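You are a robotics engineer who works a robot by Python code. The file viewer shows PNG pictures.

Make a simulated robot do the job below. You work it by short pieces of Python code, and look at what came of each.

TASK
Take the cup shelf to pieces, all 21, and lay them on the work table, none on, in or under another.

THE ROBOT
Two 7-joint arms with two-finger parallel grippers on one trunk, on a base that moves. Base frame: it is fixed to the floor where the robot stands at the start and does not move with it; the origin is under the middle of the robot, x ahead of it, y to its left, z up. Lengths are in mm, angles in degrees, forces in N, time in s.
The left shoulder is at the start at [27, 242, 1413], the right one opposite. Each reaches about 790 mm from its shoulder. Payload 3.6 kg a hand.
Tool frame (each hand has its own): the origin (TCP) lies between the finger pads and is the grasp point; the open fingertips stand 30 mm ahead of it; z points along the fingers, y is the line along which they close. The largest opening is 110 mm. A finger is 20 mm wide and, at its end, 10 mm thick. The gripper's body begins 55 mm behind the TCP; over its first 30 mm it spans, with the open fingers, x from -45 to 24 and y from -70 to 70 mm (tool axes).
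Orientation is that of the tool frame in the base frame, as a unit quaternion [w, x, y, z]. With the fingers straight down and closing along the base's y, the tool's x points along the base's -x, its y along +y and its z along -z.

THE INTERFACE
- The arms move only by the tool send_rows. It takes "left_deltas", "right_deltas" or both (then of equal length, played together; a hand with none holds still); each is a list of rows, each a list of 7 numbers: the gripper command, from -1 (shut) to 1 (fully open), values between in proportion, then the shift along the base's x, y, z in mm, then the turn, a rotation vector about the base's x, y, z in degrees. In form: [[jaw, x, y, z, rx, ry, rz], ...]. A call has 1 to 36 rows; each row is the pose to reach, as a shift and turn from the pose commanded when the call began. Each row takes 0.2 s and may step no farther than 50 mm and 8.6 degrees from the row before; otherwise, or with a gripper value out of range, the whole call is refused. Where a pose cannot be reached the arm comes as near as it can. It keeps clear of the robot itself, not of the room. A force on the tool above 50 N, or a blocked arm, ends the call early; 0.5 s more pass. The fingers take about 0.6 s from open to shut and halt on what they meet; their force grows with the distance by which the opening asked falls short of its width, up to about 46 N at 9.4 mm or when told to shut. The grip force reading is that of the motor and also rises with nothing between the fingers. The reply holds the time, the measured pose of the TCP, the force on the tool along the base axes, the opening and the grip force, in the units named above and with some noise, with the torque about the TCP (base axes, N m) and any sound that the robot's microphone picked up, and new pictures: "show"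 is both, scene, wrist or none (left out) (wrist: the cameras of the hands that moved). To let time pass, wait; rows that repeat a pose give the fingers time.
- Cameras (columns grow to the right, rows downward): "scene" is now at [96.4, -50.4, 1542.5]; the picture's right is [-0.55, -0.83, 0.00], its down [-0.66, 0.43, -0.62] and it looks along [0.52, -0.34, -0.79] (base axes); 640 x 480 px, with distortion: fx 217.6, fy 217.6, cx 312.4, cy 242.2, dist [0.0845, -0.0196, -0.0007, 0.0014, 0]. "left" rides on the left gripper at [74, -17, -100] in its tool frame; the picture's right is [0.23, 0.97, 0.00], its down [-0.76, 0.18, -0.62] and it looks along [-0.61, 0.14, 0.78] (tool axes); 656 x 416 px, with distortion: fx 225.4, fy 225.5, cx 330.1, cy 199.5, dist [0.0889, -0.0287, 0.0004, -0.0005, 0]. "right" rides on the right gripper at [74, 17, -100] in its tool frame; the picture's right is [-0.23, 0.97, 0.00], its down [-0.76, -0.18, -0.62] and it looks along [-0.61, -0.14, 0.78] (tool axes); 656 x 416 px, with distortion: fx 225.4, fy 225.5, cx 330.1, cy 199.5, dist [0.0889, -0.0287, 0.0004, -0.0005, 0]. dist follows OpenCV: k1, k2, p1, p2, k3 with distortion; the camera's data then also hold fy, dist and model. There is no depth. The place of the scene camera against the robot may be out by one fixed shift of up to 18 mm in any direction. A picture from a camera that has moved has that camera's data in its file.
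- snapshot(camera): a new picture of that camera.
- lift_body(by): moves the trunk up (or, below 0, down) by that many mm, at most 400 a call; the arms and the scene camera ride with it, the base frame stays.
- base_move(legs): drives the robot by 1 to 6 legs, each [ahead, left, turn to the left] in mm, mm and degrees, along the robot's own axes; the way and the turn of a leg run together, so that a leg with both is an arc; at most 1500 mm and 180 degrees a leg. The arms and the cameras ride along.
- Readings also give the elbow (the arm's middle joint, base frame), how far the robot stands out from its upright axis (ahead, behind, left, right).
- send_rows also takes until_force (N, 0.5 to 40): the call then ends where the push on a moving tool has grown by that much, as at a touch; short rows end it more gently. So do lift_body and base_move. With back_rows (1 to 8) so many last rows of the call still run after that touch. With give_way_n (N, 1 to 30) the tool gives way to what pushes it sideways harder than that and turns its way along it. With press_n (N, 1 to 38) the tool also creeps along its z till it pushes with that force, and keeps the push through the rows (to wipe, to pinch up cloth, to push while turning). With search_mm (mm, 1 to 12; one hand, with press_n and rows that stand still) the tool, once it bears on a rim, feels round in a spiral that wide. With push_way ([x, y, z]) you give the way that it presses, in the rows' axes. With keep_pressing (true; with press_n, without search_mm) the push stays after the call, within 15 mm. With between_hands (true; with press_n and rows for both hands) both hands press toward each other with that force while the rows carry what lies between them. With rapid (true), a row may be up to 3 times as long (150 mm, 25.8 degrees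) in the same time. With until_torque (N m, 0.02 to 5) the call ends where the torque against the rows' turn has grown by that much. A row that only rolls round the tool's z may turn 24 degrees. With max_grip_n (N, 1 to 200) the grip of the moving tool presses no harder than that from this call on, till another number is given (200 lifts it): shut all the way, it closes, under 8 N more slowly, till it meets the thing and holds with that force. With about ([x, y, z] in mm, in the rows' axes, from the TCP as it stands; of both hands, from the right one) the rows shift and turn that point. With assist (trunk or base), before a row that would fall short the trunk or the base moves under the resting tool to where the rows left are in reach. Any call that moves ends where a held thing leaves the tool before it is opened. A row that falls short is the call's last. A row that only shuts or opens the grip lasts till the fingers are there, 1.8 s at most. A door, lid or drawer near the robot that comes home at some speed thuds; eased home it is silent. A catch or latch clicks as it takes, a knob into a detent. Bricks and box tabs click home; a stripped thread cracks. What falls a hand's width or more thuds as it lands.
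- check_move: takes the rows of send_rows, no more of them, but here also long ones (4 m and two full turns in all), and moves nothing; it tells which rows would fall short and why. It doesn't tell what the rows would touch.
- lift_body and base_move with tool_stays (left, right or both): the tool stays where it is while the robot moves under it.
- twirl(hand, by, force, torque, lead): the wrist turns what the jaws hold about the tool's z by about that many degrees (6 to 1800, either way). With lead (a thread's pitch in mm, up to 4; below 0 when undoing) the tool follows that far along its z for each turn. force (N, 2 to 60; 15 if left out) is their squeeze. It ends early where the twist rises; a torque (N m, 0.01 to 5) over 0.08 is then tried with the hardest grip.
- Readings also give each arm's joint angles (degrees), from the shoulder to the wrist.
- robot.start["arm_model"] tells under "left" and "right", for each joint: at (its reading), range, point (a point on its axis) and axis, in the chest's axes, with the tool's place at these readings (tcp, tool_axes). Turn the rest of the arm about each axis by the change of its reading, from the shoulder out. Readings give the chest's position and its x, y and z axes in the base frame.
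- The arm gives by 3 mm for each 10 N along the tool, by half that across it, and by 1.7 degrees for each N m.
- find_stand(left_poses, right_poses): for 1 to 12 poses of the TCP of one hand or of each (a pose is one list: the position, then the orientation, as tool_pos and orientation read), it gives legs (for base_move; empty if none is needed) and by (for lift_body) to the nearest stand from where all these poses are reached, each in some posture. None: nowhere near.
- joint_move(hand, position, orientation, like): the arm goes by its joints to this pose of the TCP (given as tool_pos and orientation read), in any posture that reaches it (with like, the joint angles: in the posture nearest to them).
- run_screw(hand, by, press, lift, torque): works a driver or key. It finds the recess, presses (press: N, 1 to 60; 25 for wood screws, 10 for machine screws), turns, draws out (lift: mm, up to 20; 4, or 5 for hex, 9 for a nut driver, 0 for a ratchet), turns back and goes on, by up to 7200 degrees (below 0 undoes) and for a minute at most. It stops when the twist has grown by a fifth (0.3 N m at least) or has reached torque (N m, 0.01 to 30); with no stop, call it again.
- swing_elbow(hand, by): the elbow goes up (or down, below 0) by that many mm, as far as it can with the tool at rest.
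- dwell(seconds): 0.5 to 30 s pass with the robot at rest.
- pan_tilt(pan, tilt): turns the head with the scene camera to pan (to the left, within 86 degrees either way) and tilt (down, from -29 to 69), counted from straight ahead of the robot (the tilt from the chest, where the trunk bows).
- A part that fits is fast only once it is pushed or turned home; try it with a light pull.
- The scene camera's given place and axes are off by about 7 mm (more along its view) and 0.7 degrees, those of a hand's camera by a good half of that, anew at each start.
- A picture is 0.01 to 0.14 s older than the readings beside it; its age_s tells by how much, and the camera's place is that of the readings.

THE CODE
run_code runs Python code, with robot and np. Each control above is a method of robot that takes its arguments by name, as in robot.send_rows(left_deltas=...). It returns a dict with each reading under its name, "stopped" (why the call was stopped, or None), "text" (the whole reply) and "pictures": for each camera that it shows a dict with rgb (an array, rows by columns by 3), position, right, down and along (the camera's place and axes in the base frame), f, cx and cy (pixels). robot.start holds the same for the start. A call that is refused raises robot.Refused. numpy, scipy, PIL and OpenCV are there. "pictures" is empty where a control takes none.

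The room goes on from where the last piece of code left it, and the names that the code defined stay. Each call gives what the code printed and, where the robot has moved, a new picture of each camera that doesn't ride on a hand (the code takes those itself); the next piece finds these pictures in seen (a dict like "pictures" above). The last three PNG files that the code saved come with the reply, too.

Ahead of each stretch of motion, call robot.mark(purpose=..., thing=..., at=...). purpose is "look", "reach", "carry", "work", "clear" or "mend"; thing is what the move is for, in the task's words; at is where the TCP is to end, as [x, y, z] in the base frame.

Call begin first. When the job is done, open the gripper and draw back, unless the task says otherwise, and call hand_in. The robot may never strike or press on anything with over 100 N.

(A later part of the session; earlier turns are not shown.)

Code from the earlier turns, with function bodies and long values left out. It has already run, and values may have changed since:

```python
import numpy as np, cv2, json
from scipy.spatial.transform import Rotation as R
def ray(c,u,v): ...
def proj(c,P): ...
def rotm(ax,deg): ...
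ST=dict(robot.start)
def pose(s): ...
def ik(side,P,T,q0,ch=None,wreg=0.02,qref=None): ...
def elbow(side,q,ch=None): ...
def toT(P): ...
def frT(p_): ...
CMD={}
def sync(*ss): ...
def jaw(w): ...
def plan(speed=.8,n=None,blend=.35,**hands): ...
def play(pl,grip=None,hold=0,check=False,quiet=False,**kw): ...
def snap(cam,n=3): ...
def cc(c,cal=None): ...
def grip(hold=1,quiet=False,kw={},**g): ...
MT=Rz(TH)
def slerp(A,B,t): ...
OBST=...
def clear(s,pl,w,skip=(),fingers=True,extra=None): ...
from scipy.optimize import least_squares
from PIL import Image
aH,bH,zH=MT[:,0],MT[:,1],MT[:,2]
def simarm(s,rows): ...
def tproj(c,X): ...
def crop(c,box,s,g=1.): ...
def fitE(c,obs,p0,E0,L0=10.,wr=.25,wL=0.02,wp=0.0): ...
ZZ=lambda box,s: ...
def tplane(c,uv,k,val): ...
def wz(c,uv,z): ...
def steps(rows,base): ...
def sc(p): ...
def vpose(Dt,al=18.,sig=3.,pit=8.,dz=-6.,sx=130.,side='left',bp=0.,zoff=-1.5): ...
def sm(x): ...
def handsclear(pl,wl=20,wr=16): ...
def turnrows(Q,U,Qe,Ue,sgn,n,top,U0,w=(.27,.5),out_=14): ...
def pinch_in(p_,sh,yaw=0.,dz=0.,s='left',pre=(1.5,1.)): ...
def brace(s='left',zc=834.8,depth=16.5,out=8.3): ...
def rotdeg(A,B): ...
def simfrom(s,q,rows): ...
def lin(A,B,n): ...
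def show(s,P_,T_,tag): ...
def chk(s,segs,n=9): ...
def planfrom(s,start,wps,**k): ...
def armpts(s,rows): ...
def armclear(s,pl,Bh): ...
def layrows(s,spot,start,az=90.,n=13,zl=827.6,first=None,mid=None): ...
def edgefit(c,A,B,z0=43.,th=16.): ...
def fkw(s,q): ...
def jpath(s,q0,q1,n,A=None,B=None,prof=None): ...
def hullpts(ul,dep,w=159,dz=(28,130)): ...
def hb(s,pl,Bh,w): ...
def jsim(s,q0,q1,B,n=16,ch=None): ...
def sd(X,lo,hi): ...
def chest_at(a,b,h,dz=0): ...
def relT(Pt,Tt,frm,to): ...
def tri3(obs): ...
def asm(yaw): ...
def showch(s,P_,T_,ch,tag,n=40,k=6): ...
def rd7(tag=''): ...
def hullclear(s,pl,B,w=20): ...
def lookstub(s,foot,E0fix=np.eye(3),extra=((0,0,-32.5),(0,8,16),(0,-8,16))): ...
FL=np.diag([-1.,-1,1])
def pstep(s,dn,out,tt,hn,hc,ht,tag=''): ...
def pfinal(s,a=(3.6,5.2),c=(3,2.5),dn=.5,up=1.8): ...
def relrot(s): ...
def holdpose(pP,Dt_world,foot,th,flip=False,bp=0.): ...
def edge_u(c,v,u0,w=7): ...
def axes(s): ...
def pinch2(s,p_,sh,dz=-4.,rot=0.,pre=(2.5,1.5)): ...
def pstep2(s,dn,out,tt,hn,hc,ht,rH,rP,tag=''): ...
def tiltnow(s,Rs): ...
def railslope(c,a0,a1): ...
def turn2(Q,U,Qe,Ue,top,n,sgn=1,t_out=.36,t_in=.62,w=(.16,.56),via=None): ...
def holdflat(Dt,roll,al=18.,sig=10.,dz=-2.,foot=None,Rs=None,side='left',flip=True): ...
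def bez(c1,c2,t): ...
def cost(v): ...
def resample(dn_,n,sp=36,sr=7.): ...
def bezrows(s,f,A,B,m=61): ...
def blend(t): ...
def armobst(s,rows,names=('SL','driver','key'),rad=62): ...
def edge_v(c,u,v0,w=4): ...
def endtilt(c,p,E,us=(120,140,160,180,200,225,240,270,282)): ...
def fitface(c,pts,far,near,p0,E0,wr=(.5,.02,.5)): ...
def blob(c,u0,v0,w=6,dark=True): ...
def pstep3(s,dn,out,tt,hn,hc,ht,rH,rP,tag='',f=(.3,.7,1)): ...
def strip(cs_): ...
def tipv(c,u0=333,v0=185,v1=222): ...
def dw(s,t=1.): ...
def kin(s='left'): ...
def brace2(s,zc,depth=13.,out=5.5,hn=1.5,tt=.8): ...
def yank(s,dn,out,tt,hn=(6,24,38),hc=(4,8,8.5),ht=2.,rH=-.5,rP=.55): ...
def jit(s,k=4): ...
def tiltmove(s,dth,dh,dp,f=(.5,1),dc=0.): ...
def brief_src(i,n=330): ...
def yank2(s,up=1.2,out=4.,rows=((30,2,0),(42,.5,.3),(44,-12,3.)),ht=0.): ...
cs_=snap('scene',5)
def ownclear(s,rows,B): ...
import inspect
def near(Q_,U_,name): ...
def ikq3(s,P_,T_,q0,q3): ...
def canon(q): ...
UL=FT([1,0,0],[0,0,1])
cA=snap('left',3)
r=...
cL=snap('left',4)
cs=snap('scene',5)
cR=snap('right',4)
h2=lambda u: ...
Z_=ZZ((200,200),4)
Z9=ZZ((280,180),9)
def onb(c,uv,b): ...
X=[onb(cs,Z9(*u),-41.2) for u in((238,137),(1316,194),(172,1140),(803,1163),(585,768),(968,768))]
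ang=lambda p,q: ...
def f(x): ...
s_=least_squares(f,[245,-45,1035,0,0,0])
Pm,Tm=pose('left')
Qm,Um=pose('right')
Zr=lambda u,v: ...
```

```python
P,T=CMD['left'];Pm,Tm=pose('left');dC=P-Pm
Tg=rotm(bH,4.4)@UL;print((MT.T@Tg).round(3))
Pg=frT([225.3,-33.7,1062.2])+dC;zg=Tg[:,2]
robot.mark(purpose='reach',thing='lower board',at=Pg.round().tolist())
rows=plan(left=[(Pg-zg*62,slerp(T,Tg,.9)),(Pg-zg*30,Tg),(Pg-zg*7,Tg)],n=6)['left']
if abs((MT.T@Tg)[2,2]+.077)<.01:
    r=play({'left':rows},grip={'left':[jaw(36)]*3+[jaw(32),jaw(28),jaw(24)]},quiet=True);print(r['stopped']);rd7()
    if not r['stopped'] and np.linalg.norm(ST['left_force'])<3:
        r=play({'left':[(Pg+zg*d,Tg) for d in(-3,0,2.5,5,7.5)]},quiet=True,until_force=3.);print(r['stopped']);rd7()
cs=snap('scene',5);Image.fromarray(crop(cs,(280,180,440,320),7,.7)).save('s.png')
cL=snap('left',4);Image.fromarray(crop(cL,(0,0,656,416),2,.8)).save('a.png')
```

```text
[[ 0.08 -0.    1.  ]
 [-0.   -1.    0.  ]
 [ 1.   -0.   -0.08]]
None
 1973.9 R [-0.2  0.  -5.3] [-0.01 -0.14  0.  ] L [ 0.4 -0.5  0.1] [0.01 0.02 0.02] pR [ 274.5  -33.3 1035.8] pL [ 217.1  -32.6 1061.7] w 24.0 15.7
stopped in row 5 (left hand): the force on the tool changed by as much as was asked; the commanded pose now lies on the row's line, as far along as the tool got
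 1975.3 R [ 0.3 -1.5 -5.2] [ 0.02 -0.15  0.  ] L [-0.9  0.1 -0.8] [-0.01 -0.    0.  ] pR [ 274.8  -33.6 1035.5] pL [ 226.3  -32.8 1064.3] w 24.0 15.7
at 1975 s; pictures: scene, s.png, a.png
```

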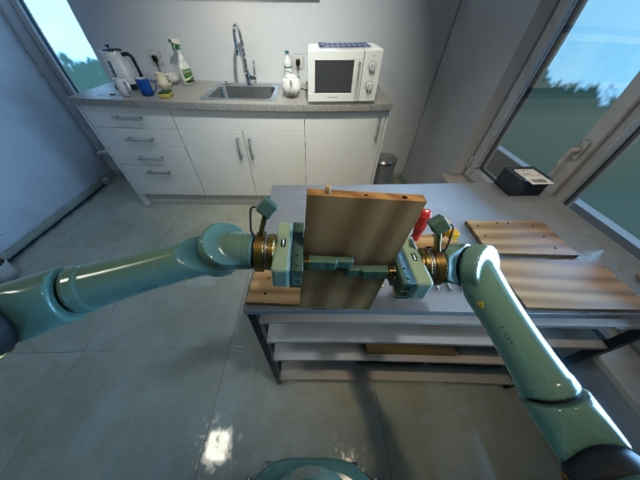

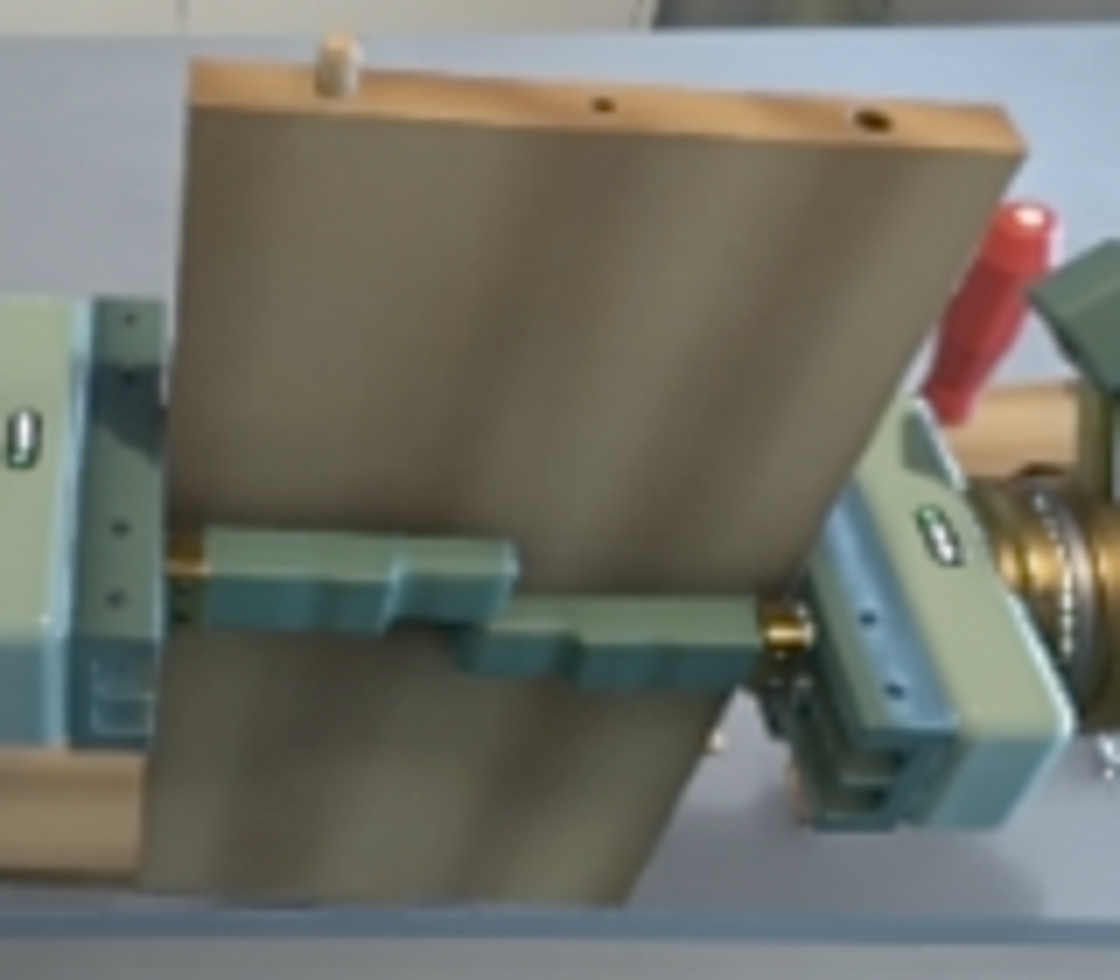

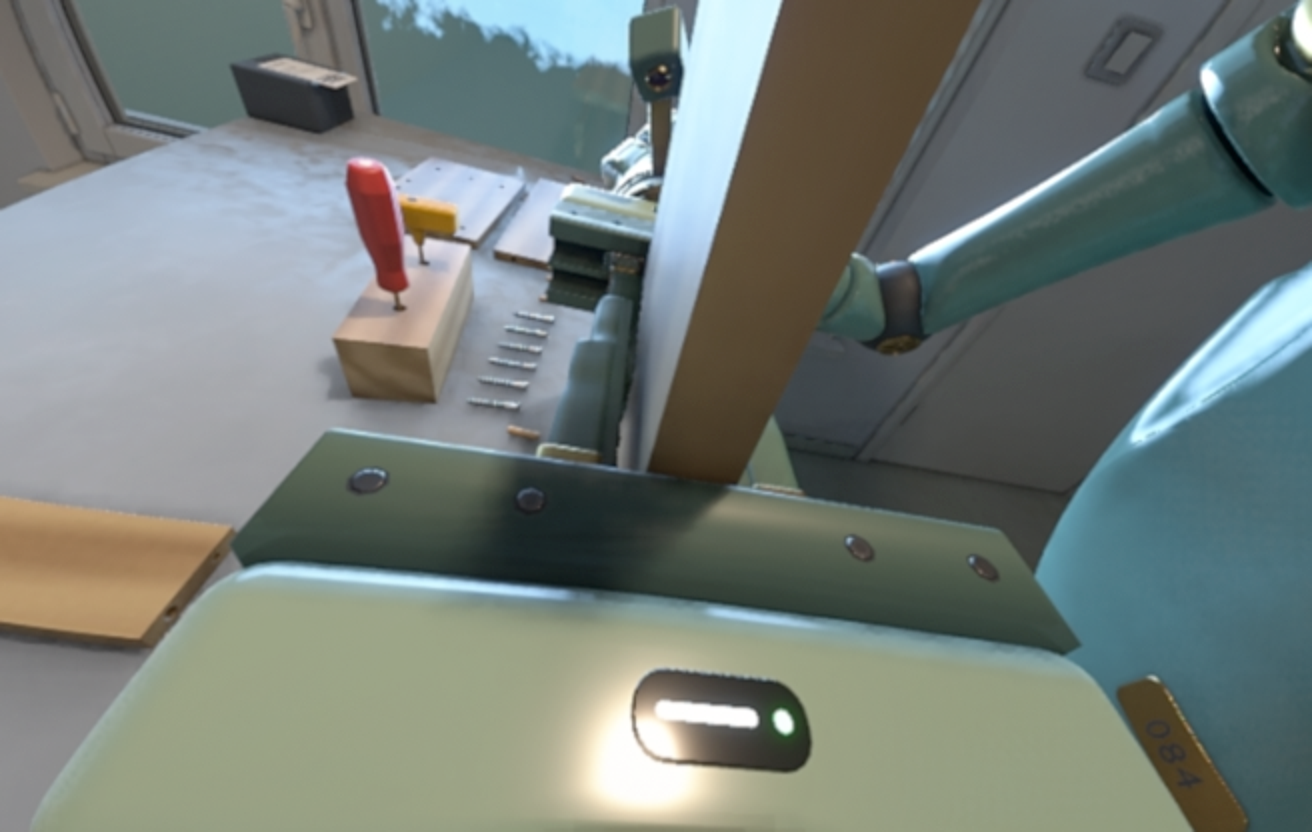

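```python
Zr=lambda u,v:(u/2-.5,v/2-.5)
print([tplane(cL,Zr(*u),2,-55.).round(1).tolist() for u in((782,0),(648,468),(982,0),(740,483))])
r=grip(left=-1,quiet=True);rd7()
cL=snap('left',4)
Pm,Tm=pose('left');Qm,Um=pose('right')
cen=frT([248.3,-33.6,1038.2]);xb=MT@np.array([np.sin(np.radians(4.4)),0,np.cos(np.radians(4.4))]);print('centre in left',(Tm.T@(cen-Pm)).round(1),(Tm.T@xb).round(3))
SX=125.;BL=hullpts(173,55)
Dt=[100,-13,845];pP,pH,nv=vpose(Dt,al=11,pit=9,bp=1.5,sx=SX,zoff=-26,dz=-6,sig=5.5,side='right');pH=(pH[0],pH[1]@FL);Pp=pP[0]+nv*17
print(toT(Pp).round(),toT(pH[0]).round())
for q3 in(-60,-70,-80,-90,-100):
    q,e=ikq3('right',pP[0]-zH*10,pP[1],[27,4,-79,81,-39,-84,20],q3);print(q.round(),round(e),toT(elbow('right',q)).round())
for q3 in(-50,-65,-80):
    q,e=ikq3('left',pH[0],pH[1],[46,46,-65,96,-141,85,-66],q3);print(q.round(),round(e),toT(elbow('left',q)).round())
print(ST['left_joint angles'],ST['right_joint angles'])
```

```text
[[82.1, -8.3, -55.0], [28.0, -7.7, -55.0], [85.1, 6.5, -55.0], [27.8, 7.1, -55.0]]
 1975.8 R [ 0.7  1.6 -5.9] [ 0.12 -0.14  0.26] L [-0.6 -1.3  0.8] [-0.19  0.02 -0.3 ] pR [ 274.7  -33.3 1035.5] pL [ 225.6  -33.6 1063.2] w 16.0 15.7
centre in left [-23.2   0.1  24.5] [ 1.  0. -0.]
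[126.  -5. 849.] [-17. -25. 796.]
[ 15.  -6. -60.  77. -60. -66.   5.] 0 [ 368. -339.  914.]
[ 22.  -3. -70.  77. -48. -76.  11.] 0 [ 383. -305.  919.]
[ 29.  -1. -80.  77. -37. -85.  19.] 0 [ 393. -272.  930.]
[ 37.  -0. -90.  77. -25. -94.  27.] 0 [ 396. -240.  946.]
[  44.   -1. -100.   77.  -12. -102.   35.] 0 [ 393. -210.  965.]
[  37.   39.  -50.   98. -155.  100.  -73.] 0 [-233. -249. 1002.]
[  47.   43.  -65.   98. -144.   89.  -64.] 0 [-251. -228. 1036.]
[  57.   46.  -80.   98. -135.   79.  -56.] 0 [-260. -207. 1069.]
[64.5, 37.1, -75.7, 109.1, -50.2, 25.8, -79.3] [21.8, 24.6, -13.9, 106.5, 135.3, -84.8, 139.4]
at 1976 s; pictures: scene
```

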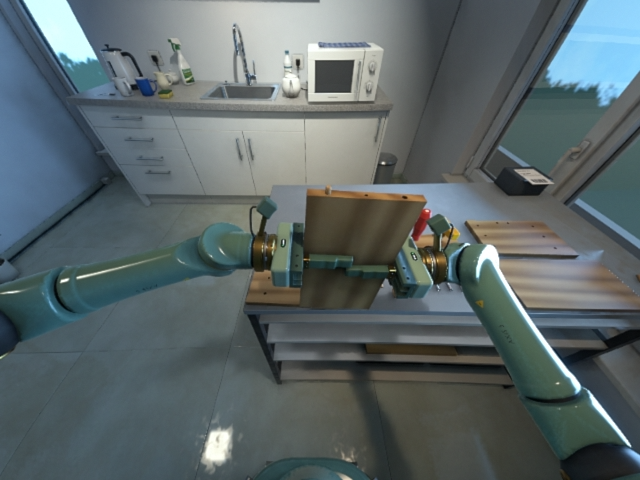

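```python
sync();P,T=CMD['left'];Q,U=CMD['right']
SX=125.8;BL=hullpts(172.2,55)
pP,pH,nv=vpose(Dt,al=11,pit=9,bp=1.5,sx=SX,zoff=-26,dz=-6,sig=5.5,side='right');pH=(pH[0],pH[1]@FL);Pp=pP[0]+nv*17
Qo=Q+aH*30;q0,_=ik('right',Qo,U,np.array(ST['right_joint angles']))
Pw=frT([215,-30,960]);q1,e=ikq3('right',Pw,pP[1],[29,-1,-80,77,-37,-85,19],-74);print(q1.round(),e)
n=19;prof=[sm((i+1)/n*.94+.06) for i in range(n)];jr=jpath('right',q0,q1,n,(Qo,U),(Pw,pP[1]),prof=prof)
jr=[(p+zH*25*np.sin(np.pi*t),t_) for (p,t_),t in zip(jr,prof)]
out=[(Q,U),(Q+aH*2,U),(Q+aH*9,U),(Q+aH*18,U),(Q+aH*26,U),(Qo,U)]
dn_=planfrom('right',(Pw,pP[1]),[(Pp+nv*40-bH*10+zH*10,pP[1]),(Pp,pP[1])],n=11)
pr=out+jr[:-4]+[(p+(d[0]-Pw),t_) for (p,t_),d in zip(jr[-4:],dn_[:4])]+dn_[4:]
pL=planfrom('left',(P,T),[(P-aH*95+zH*3,T),(frT([40,-45,1020]),slerp(T,pH[1],.35)),(frT([-15,-55,920]),slerp(T,pH[1],.85)),(pH[0]-bH*16+zH*25,pH[1]),pH],n=len(pr)-5);pL=[(P,T)]*1+pL+pL[-1:]*4
pl={'left':pL,'right':pr};t=play(pl,check=True)
print(len(pr),steps(pr,(Q,U)),steps(pL,(P,T)),t)
print('hull',hullclear('right',pl,BL,26));print('hands',handsclear(pl,16,26)[:12],'arm',min(armclear('right',pl,BL)))
print([min([v[0] for v in clear('left',[x],16,extra=BL).values()]+[40]) for x in pL],clear('right',pr,22))
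print([toT(p).round().astype(int).tolist() for p,_ in pr[6::3]])
for q,e,el in simarm('left',pL)[3::5]: print(q.round(),np.round(e,1),el.round())
for q,e,el in simarm('right',pr)[5::5]: print(q.round(),np.round(e,1),el.round())
```

```text
[ 29.  20. -74. 120. -21. -96.   1.] 6.356549019394394e-13
32 (25, np.float64(19.5)) (27, np.float64(4.7)) every row is in reach
hull [1, 5, 5, 5, 5, 11, 24, 36, 45, 56, 72, 85, 82, 78, 57, 48, 49, 40, 44, 53, 72, 83, 82, 80, 77, 70, 61, 50, 37, 24, 16, 14]
hands [6, 6, 11, 31, 57, 84, 99, 111, 120, 132, 148, 166] arm 81
[40, 40, 40, 40, 40, 40, 40, 40, 40, 40, 40, 40, 40, 40, 40, 40, 40, 40, 40, 40, 40, 35, 27, 23, 16, 10, 7, 5, 5, 5, 5, 5] {'SLflat': (5, 31), 'table': (19, 31)}
[[293, -35, 1019], [263, -42, 958], [250, -41, 892], [252, -23, 867], [243, -10, 894], [222, -19, 936], [192, -21, 917], [167, -12, 873], [130, -5, 851]]
[ 63.  41. -73. 110. -49.  29. -82.] 0.0 [-238. -179. 1080.]
[ 63.  57. -71. 114. -51.  42. -86.] 0.0 [-303. -229. 1116.]
[ 75.  65. -83. 117. -74.  52. -70.] 0.0 [-327. -247. 1161.]
[  83.   62.  -94.  118. -102.   63.  -53.] 0.0 [-319. -229. 1171.]
[  78.   50. -104.  107. -122.   66.  -44.] 0.0 [-277. -186. 1139.]
[  75.   45. -105.   98. -121.   63.  -46.] 0.0 [-258. -175. 1121.]
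[ 21.  28. -12. 105. 140. -88. 139.] 0.0 [ 567. -299.  953.]
[ 22.  22. -21. 111. 105. -97. 112.] 0.0 [ 535. -292.  940.]
[ 27.  23. -46. 117.  50. -99.  61.] 0.0 [ 527. -276.  944.]
[  42.   24.  -81.  120.    6. -106.   30.] 0.0 [ 528. -222.  975.]
[  45.   16.  -95.  105.  -10. -108.   27.] 0.0 [ 483. -206.  973.]
[  44.    4.  -98.   84.  -13. -102.   32.] 0.0 [ 418. -208.  965.]
at 1976 s; pictures: scene
```

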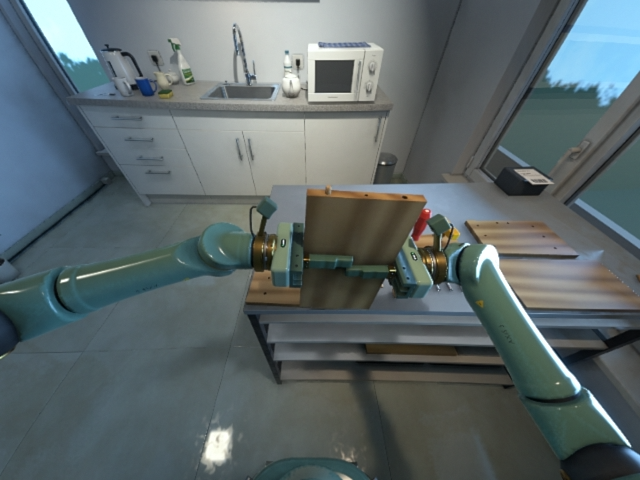

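```python
Dt=[100,-16,846];pP,pH,nv=vpose(Dt,al=11,pit=9,bp=1.5,sx=SX,zoff=-26,dz=-6,sig=5.5,side='right');pH=(pH[0],pH[1]@FL);Pp=pP[0]+nv*17
n=24;prof=[sm((i+1)/n*.94+.06) for i in range(n)];jr=jpath('right',q0,q1,n,(Qo,U),(Pw,pP[1]),prof=prof)
pos=planfrom('right',(Q,U),[(Qo+aH*6,U),(frT([290,-38,985]),U),(frT([235,-28,905]),U),(Pp+nv*42-bH*8+zH*10,U),(Pp,U)],n=32)
ori=[U]*5+[t_ for _,t_ in jr]+[pP[1]]*3
# the TCP first only backs out along the board
tt=np.r_[0,2,9,18,26,31];pos=[(Q+aH*d,U) for d in tt]+planfrom('right',(Q+aH*31,U),[(frT([292,-38,990]),U),(frT([240,-28,915]),U),(Pp+nv*42-bH*8+zH*12,U),(Pp,U)],n=27)
pr=[(p,t_) for (p,_),t_ in zip(pos,[U]+ori)]
pL=planfrom('left',(P,T),[(P-aH*95+zH*3,T),(frT([40,-45,1020]),slerp(T,pH[1],.35)),(frT([-15,-55,920]),slerp(T,pH[1],.85)),(pH[0]-bH*16+zH*25,pH[1]),pH],n=len(pr)-6);pL=[(P,T)]*1+pL+pL[-1:]*5
pl={'left':pL,'right':pr};t=play(pl,check=True);h=hullclear('right',pl,BL,26);cl_=[min([v[0] for v in clear('left',[x],16,extra=BL).values()]+[40]) for x in pL];cr_=clear('right',pr,20)
print(len(pr),steps(pr,(Q,U)),steps(pL,(P,T)),t,h,cl_[-12:],cr_,min(armclear('right',pl,BL)))
sr=simarm('right',pr)
for q,e,el in sr[5::5]: print(q.round(),np.round(e,1),el.round())
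if 'short' not in t and min(h[6:])>=10 and min(cl_)>=6 and min(v[0] for v in cr_.values())>=4 and sr[-1][0][5]<0:
    robot.mark(purpose='clear',thing='lower board',at=(Q+aH*31).round().tolist())
    r=play({'left':pL[:1]*2,'right':pr[:1]*2},grip={'right':[jaw(26)]*2},quiet=True);rd7()
    robot.mark(purpose='reach',thing='dowel in the lower board',at=Pp.round().tolist())
    r=play({'left':pL[1:],'right':pr[1:]},grip={'right':[jaw(26)]*12+[jaw(24),jaw(22),jaw(20)]},rapid=True,quiet=True);print(r['stopped'],'short' in r['text'],ST['left_joint angles'],ST['right_joint angles']);rd7()
    FOOT=np.array([125.8,0,-26.]);Rs=np.eye(3)
    cR,pk,E0,Z7=lookstub('right',FOOT,Rs,extra=((0,0,51),(0,8,20),(0,8,80),(0,-8,20),(0,-8,80)))
    Image.fromarray(crop(cR,(280,100,560,260),5,.55)).save('b.png')
```

```text
33 (13, np.float64(15.4)) (27, np.float64(4.7)) every row is in reach [1, 5, 5, 5, 5, 12, 35, 53, 66, 75, 83, 88, 89, 83, 72, 64, 59, 56, 57, 62, 60, 62, 63, 61, 59, 54, 44, 34, 26, 20, 17, 14, 14] [36, 29, 26, 19, 12, 10, 8, 8, 8, 8, 8, 8] {'SLflat': (7, 32), 'table': (21, 32)} 81
[ 21.  28. -11. 105. 141. -88. 138.] 0.0 [ 568. -299.  953.]
[ 26.  30. -15. 112. 123. -97. 126.] 0.0 [ 574. -278.  966.]
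[  32.   24.  -31.  122.   88. -113.   96.] 0.0 [ 540. -251.  962.]
[  39.   22.  -66.  122.   37. -109.   56.] 0.0 [ 522. -228.  968.]
[  49.   13.  -97.  102.    4. -109.   42.] 0.0 [ 470. -189.  984.]
[  50.    3. -105.   85.   -4. -109.   40.] 0.0 [ 414. -188.  982.]
 1977.3 R [ 0.9 -0.8  0.4] [ 0.    0.   -0.02] L [-1.6  0.4  0. ] [-0.01  0.18 -0.01] pR [ 277.6  -33.6 1036.3] pL [ 226.2  -33.7 1060.8] w 16.0 25.9
None False [75.8, 45.7, -105.7, 98.7, -121.3, 62.4, -45.1] [47.4, 3.0, -102.0, 84.4, -7.1, -106.2, 37.1]
 1984.7 R [-0.6  0.2 -0.1] [ 0.01 -0.01 -0.01] L [ 0.7 -0.1 -5.3] [-0.   -0.06  0.01] pR [127.3  -8.3 849.9] pL [-17.2 -27.9 795.3] w 16.0 20.3
pk [-27.7   0.6  -5.9]
(0, 0, 0) [456. 658.]
(10, 0, 0) [434. 581.]
(0, 0, 51) [1021.  505.]
(0, 8, 20) [704. 664.]
(0, 8, 80) [1430.  474.]
(0, -8, 20) [647. 538.]
(0, -8, 80) [1303.  360.]
at 1985 s; pictures: scene, a.png, b.png
```

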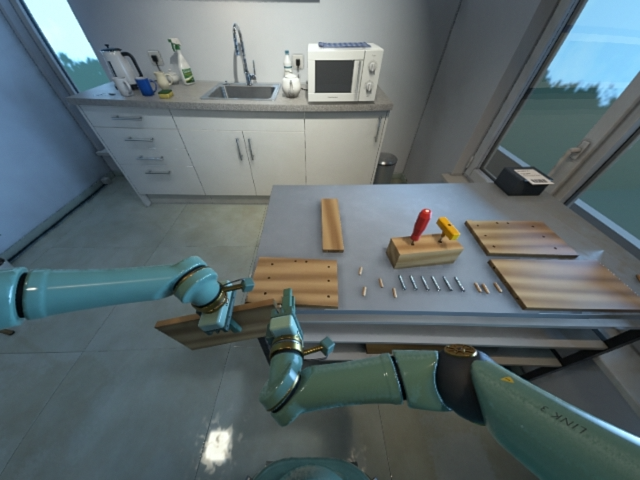

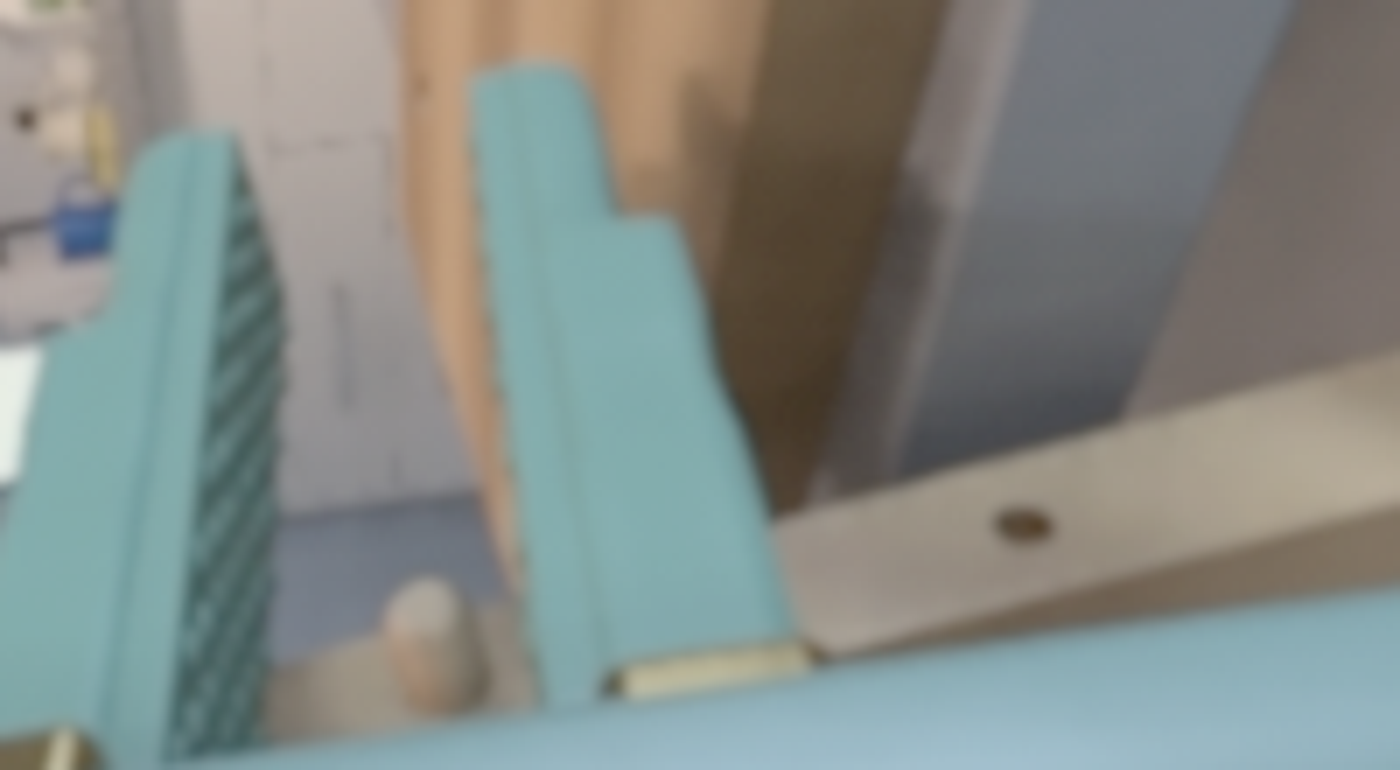

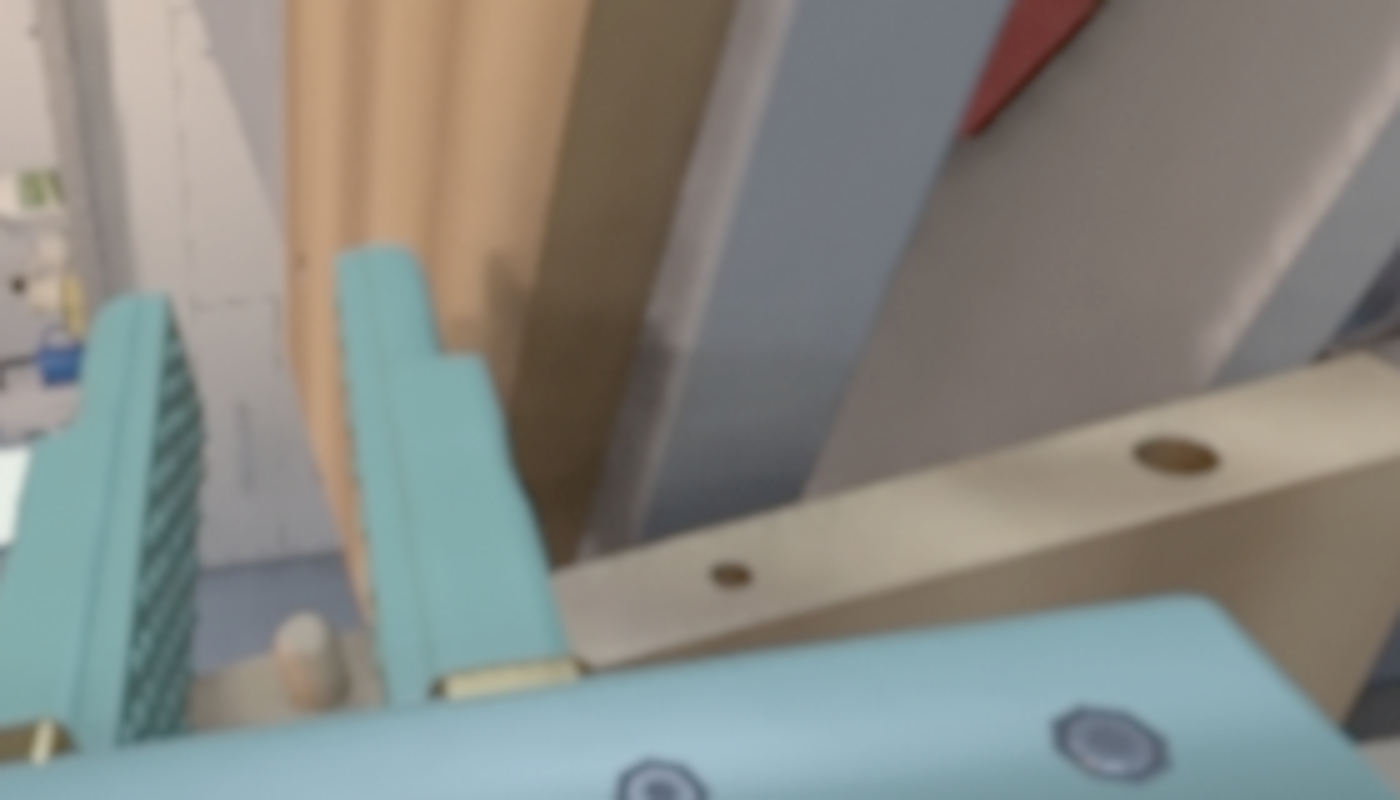

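```python
Z5=ZZ((280,100),5)
obs=[(('tip',0,0,0),Z7(423,606)),([0,0,0],Z7(443,685)),([0,0,51],Z7(1025,525)),([0,0,102],Z5(1177,455))]
p_,E_,L_=fitE(cR,obs,pk,E0,L0=10.3,wL=.3,wp=.15,wr=.3)
Pm,Tm=cR['tool'];Qm,Um=pose('left');print('foot',toT(Pm+Tm@p_).round(1),'in holder',(Um.T@(Pm+Tm@p_-Qm)).round(1),'kin foot',toT(Qm+Um@FOOT).round(1))
print('SL top edge',[wz(cR,Z5(*q),817).round(1).tolist() for q in[(590,0),(520,370)]],'SL bottom',[wz(cR,Z5(*q),801).round(1).tolist() for q in[(735,0),(580,555)]],'table edge',[wz(cR,Z5(*q),801).round(1).tolist() for q in[(795,0),(635,540)]],[wz(cR,Z5(*q),779).round(1).tolist() for q in[(1010,0),(805,495)]])
tiltnow('right',Rs);kin('right');print(np.degrees(E_[1:,0]).round(1))
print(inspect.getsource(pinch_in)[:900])
```

```text
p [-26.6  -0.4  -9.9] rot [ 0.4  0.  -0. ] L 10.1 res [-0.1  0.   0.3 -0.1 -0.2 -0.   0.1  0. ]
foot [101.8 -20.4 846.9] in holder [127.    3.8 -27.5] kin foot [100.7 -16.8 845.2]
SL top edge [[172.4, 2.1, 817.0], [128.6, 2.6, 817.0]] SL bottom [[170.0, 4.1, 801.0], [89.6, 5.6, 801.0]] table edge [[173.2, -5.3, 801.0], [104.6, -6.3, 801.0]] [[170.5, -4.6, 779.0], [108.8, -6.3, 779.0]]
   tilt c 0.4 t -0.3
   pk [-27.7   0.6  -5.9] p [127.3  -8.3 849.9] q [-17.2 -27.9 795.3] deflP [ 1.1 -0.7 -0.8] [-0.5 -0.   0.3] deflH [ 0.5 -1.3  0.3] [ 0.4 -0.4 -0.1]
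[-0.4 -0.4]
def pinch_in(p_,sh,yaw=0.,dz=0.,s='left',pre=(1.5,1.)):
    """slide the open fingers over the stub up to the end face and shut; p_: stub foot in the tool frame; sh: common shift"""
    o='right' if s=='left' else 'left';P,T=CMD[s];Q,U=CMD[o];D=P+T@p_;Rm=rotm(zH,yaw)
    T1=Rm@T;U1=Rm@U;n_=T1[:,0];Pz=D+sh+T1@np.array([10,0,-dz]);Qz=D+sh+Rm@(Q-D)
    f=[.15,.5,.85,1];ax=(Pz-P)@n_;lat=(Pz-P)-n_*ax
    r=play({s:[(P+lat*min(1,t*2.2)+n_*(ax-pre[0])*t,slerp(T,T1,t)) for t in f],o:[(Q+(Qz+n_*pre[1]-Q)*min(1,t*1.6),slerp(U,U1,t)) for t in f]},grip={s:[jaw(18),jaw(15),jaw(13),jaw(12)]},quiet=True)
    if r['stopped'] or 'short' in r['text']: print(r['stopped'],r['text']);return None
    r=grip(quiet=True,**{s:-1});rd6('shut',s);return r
at 1985 s; pictures: none, as the robot has not moved
```

```python
BIAS={'right':np.zeros(3),'left':np.array([0,0,-5.3])}
pe=np.array([-27.2,0.,-8.]);FOOT=np.array([126.3,0,-26.5])
P,T=CMD['right'];robot.mark(purpose='reach',thing='dowel in the lower board',at=(P-nv*19).round().tolist())
r=pinch2('right',pe,bH*2-zH*4,dz=-6.,rot=0.,pre=(2.2,1.5));tiltnow('right',Rs);kin('right');c0=snap('right',4)
if r and 5.4<ST['right_gripper_width']<6.8 and (np.array(ST['right_force'])@nv)>2.5:
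    robot.mark(purpose='work',thing='dowel in the lower board',at=(CMD['right'][0]-zH*9).round().tolist())
    r=brace2('right',833.8,depth=11.5,out=4.,hn=.5,tt=.8)
c1=snap('right',4);Image.fromarray(np.hstack([crop(c,(305,170,355,245),10,.45) for c in(c0,c1)])).save('a.png')
Image.fromarray(crop(c1,(280,100,560,260),5,.55)).save('b.png')
print(ST['left_joint angles'],ST['right_joint angles'])
```

```text
shut t 1986.8 |P| 4.1 |H| 8.8 P(n,c,t) [3.5 2.  0.4] Ptab [3.  1.  2.5] H(n,c,t) [-5.3 -0.9  0.7] MH [-0.04 -0.03 -0.13] MP [ 0.   -0.01 -0.07] p [109.6  -9.8 844.3] sep 136.7 w 6.1 16.0
   tilt c 0.0 t -0.1
   pk [-10.4   1.9  -4.3] p [109.6  -9.8 844.3] q [-18.3 -26.5 791.2] deflP [ 2.7  0.8 -0.9] [-0.5 -0.2  0.1] deflH [-2.2 -1.2 -0.2] [ 0.2 -0.3  0.1]
None False gap 10.5
press t 1988.0 |P| 31.2 |H| 5.3 P(n,c,t) [ 5.9 30.2 -5.4] Ptab [-0.  -0.6 31.2] H(n,c,t) [-3.   1.6 -0.5] MH [ 0.14  0.08 -0.27] MP [ 0.81 -0.07  0.12] p [109.6  -9.4 834.1] sep 135.6 w 6.0 16.0
   tilt c 1.0 t 0.4
   pk [-9.4  0.9 -5.6] p [109.6  -9.4 834.1] q [-17.1 -27.5 781.3] deflP [ 1.  13.1 -1.6] [ 1.8 -0.5  0.6] deflH [-0.3 -0.3 -1.5] [ 0.6 -0.1 -0.4]
[73.9, 44.2, -105.5, 95.9, -121.4, 60.6, -45.2] [45.4, -1.6, -103.3, 75.2, -11.3, -103.8, 40.3]
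at 1988 s; pictures: scene, a.png, b.png
```

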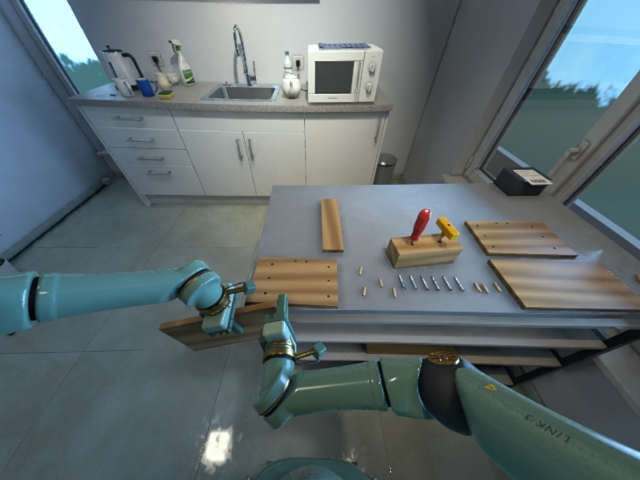

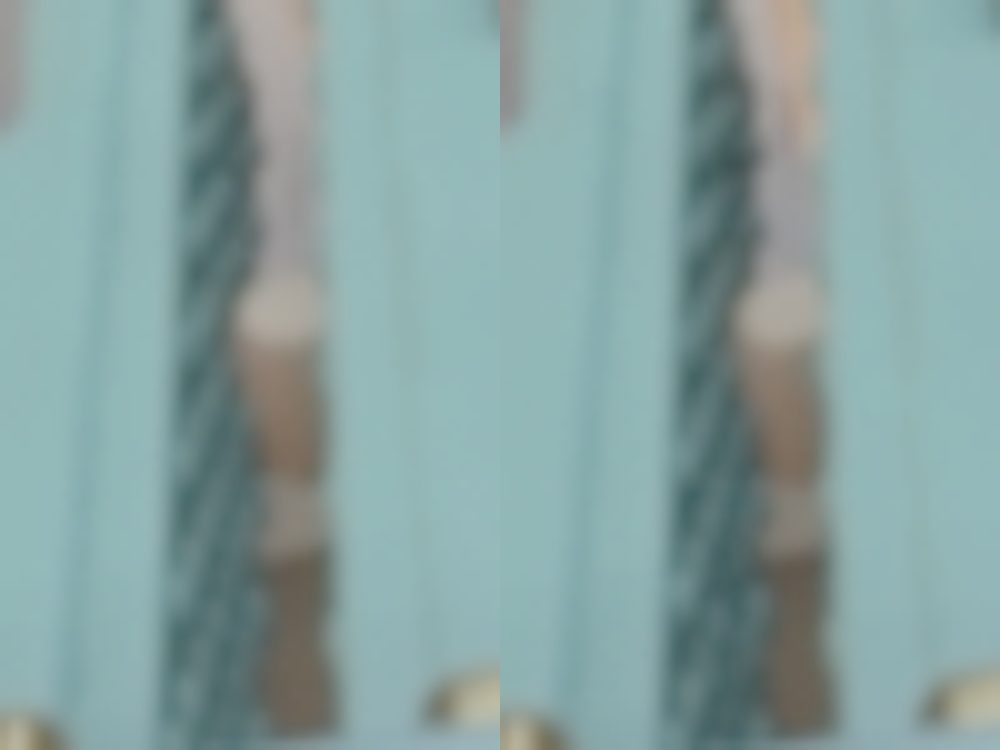

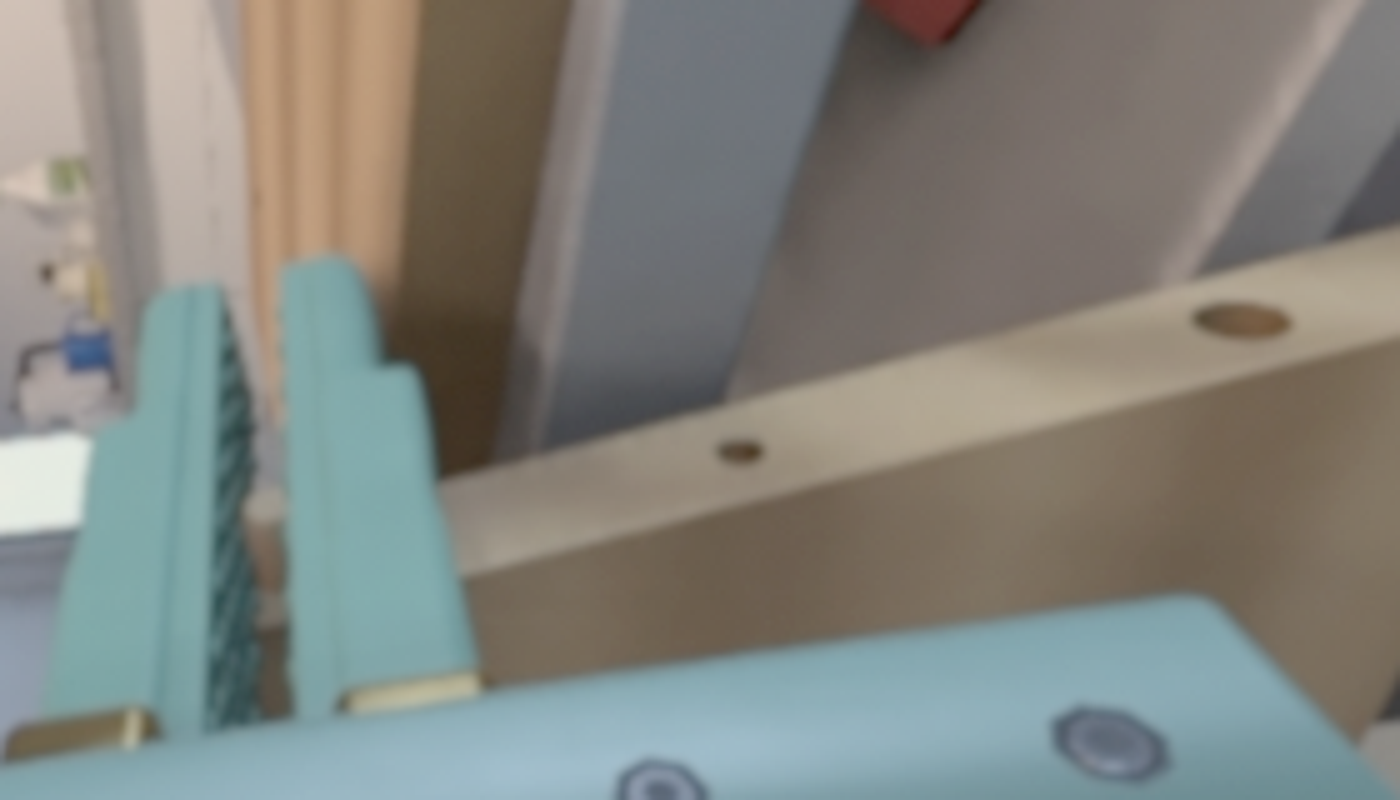

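```python
r,c2=pstep3('right',6.0,1.5,.8,-1.,7.5,.3,-3.6,.3,'H',f=(.25,.65,1));kin('right')
Image.fromarray(np.hstack([crop(c,(305,170,355,245),9,.45) for c in(c0,c1,c2)])).save('a.png');print(clear('left',[pose('left')],16,extra=BL))
```

```text
H t 1989.1 |P| 41.6 |H| 11.0 P(n,c,t) [ 7.5 40.9 -2.1] Ptab [-1.1  4.3 41.4] H(n,c,t) [-6.7 12.9 -2.1] MH [ 0.07 -0.21 -1.92] MP [ 1.57 -0.08  0.38] p [110.9 -10.1 831.9] sep 136.4 w 5.6 16.0
   tilt c 0.6 t -0.1
   pk [-9.8  1.3 -5.1] chest [424.0, -1172.8, 1219.0] [73.8, 43.8, -105.8, 95.8, -122.4, 60.7, -44.7]
   pk [-9.8  1.3 -5.1] p [110.9 -10.1 831.9] q [-16.8 -26.8 779.8] deflP [ 1.5 16.7 -2.2] [ 3.7 -0.3  1.2] deflH [-1.2  5.8 -0.9] [ 1.1 -0.4 -3.3]
{'table': (8, 0), 'shelves': (13, 0), 'SLflat': (15, 0)}
at 1989 s; pictures: scene, a.png
```

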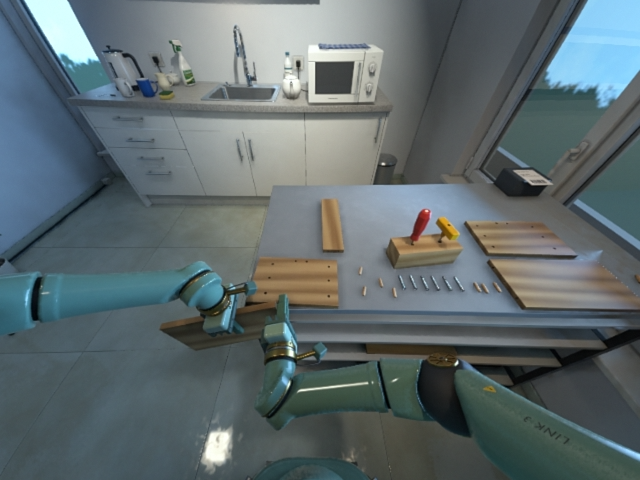

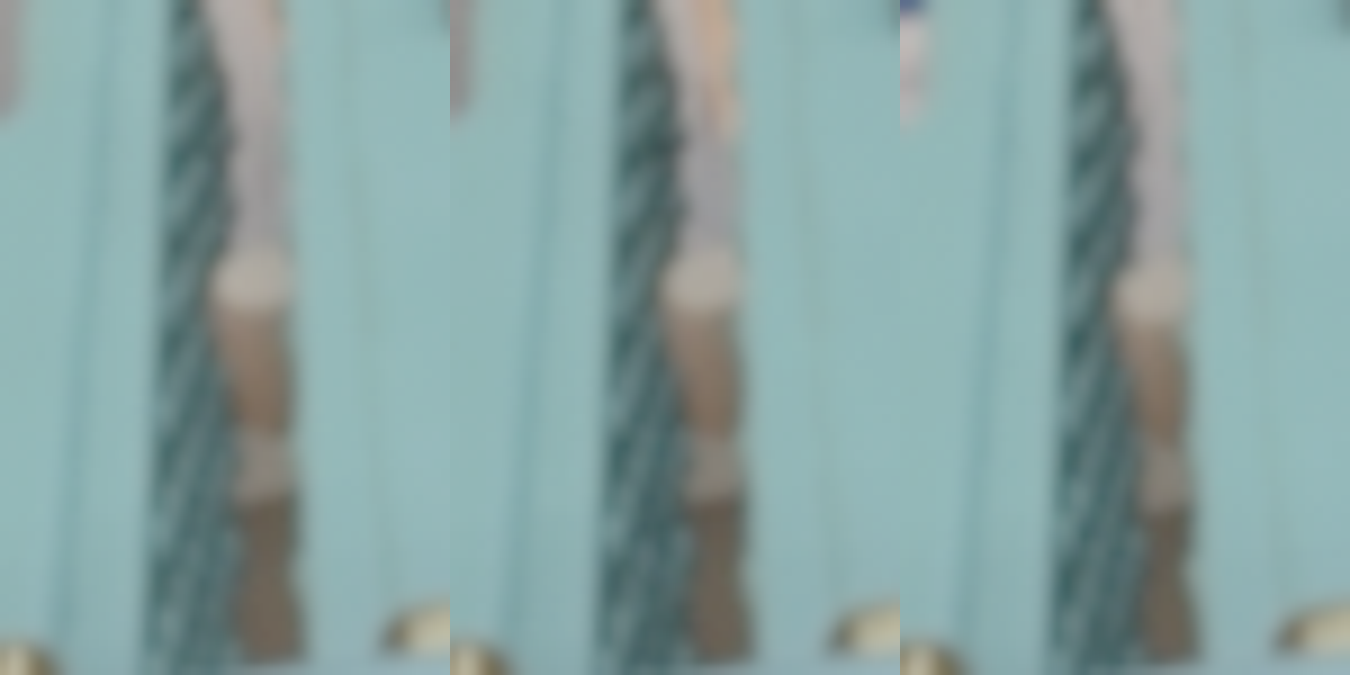

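```python
r,c3=pstep3('right',1.9,.3,.3,-.3,3.2,.1,-1.4,.1,'H2',f=(.5,1));kin('right')
Image.fromarray(np.hstack([crop(c,(305,170,355,245),9,.45) for c in(c1,c2,c3)])).save('a.png')
Q,U=CMD['left'];n_,c_v,t_,e_,w_=axes('right')
seq=[(Q-n_*a-c_v*b,rotm(w_,g)@U) for a,b,g in((30,2,0),(42,.5,.3),(44,-12,3.))]
print(play({'left':seq},check=True),clear('left',seq,16,extra=BL))
```

```text
H2 t 1989.8 |P| 41.4 |H| 17.8 P(n,c,t) [ 8.  40.5 -2.7] Ptab [-0.5  3.6 41.2] H(n,c,t) [-10.8  18.3  -2.2] MH [-0.01 -0.33 -2.7 ] MP [ 1.77 -0.04  0.36] p [110.9 -10.2 831.8] sep 136.6 w 5.6 16.0
   tilt c 0.4 t -0.5
   pk [-9.9  1.5 -5.4] chest [423.5, -1173.3, 1219.0] [73.8, 43.7, -105.8, 95.7, -122.7, 60.7, -44.6]
   pk [-9.9  1.5 -5.4] p [110.9 -10.2 831.8] q [-16.9 -26.3 779.5] deflP [ 1.6 18.5 -2.3] [ 4.1 -0.3  1.1] deflH [-1.6  8.8 -0.5] [ 1.3 -0.8 -4.6]
every row is in reach {'table': (10, 2), 'SLflat': (17, 2), 'shelves': (19, 2)}
at 1990 s; pictures: scene, a.png
```

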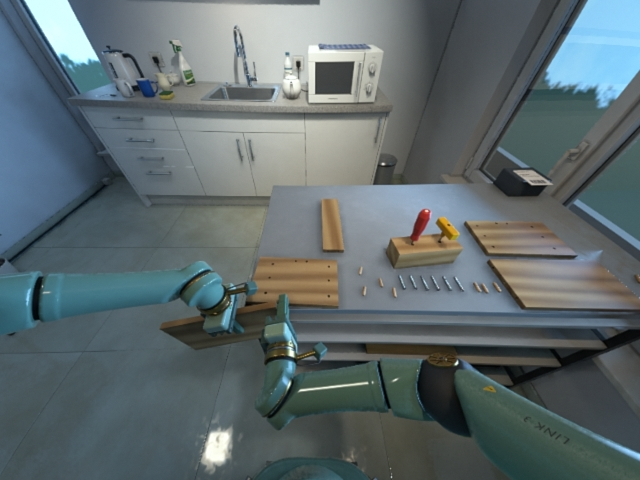

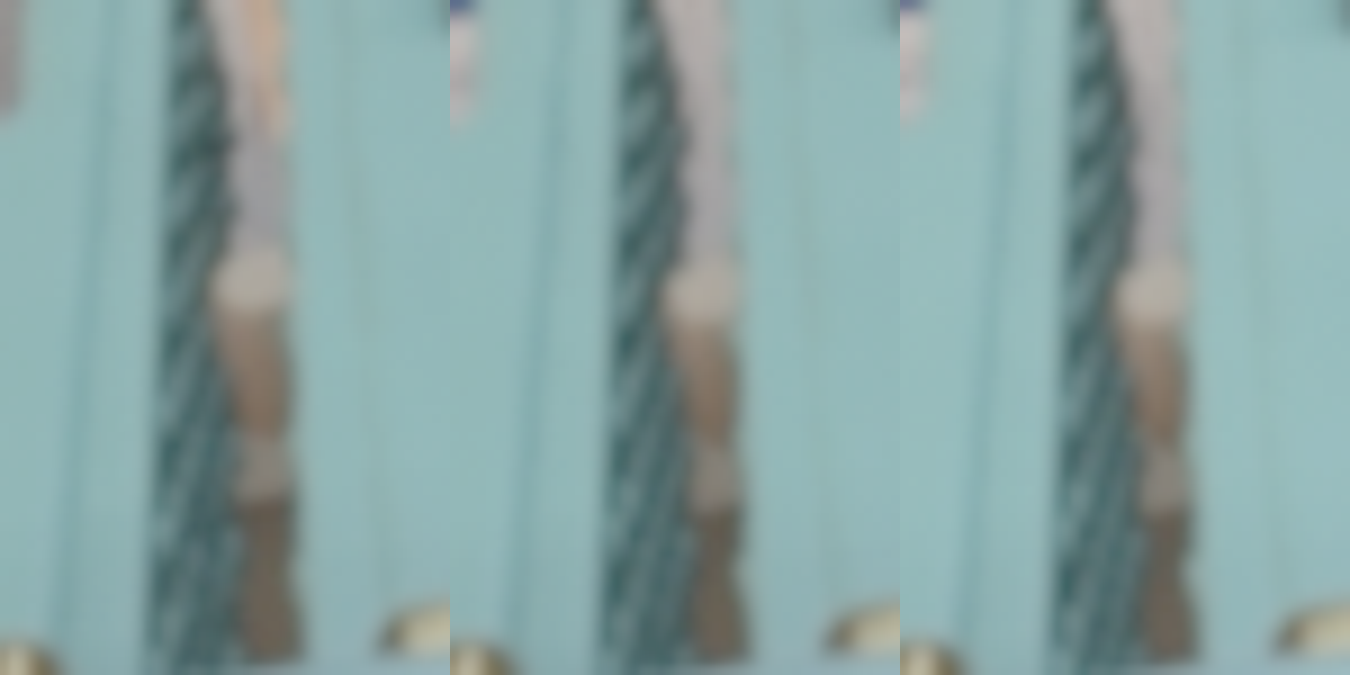

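```python
robot.mark(purpose='work',thing='dowel in the lower board',at=(CMD['left'][0]-nv*44).round().tolist())
r=yank2('right',up=.4,ht=-1.)
c5=snap('right',4);Image.fromarray(crop(c5,(280,100,480,260),5,.6)).save('b.png')
cs=snap('scene',5);Image.fromarray(crop(cs,(220,250,350,350),9,.7)).save('s.png')
```

```text
None False ['stops so far: 5, the hardest at 78 N']
yank t 1991.4 |P| 26.1 |H| 5.8 P(n,c,t) [ 4.3 25.7 -1.8] Ptab [-1.1  2.2 26. ] H(n,c,t) [-0.2 -0.4  0.6] MH [-0.02 -0.   -0.11] MP [ 0.73 -0.1   0.18] p [113.5 -10.5 833. ] sep 182.8 w 6.0 16.0
   pk [-55.4   3.9  -4.5] p [113.5 -10.5 833. ] q [-60.  -30.6 774. ] deflP [ 1.5 11.2 -1.7] [ 1.6 -0.4  0.9] deflH [-1.2 -0.1 -0.1] [ 0.5 -0.4  0.2]
at 1991 s; pictures: scene, b.png, s.png
```

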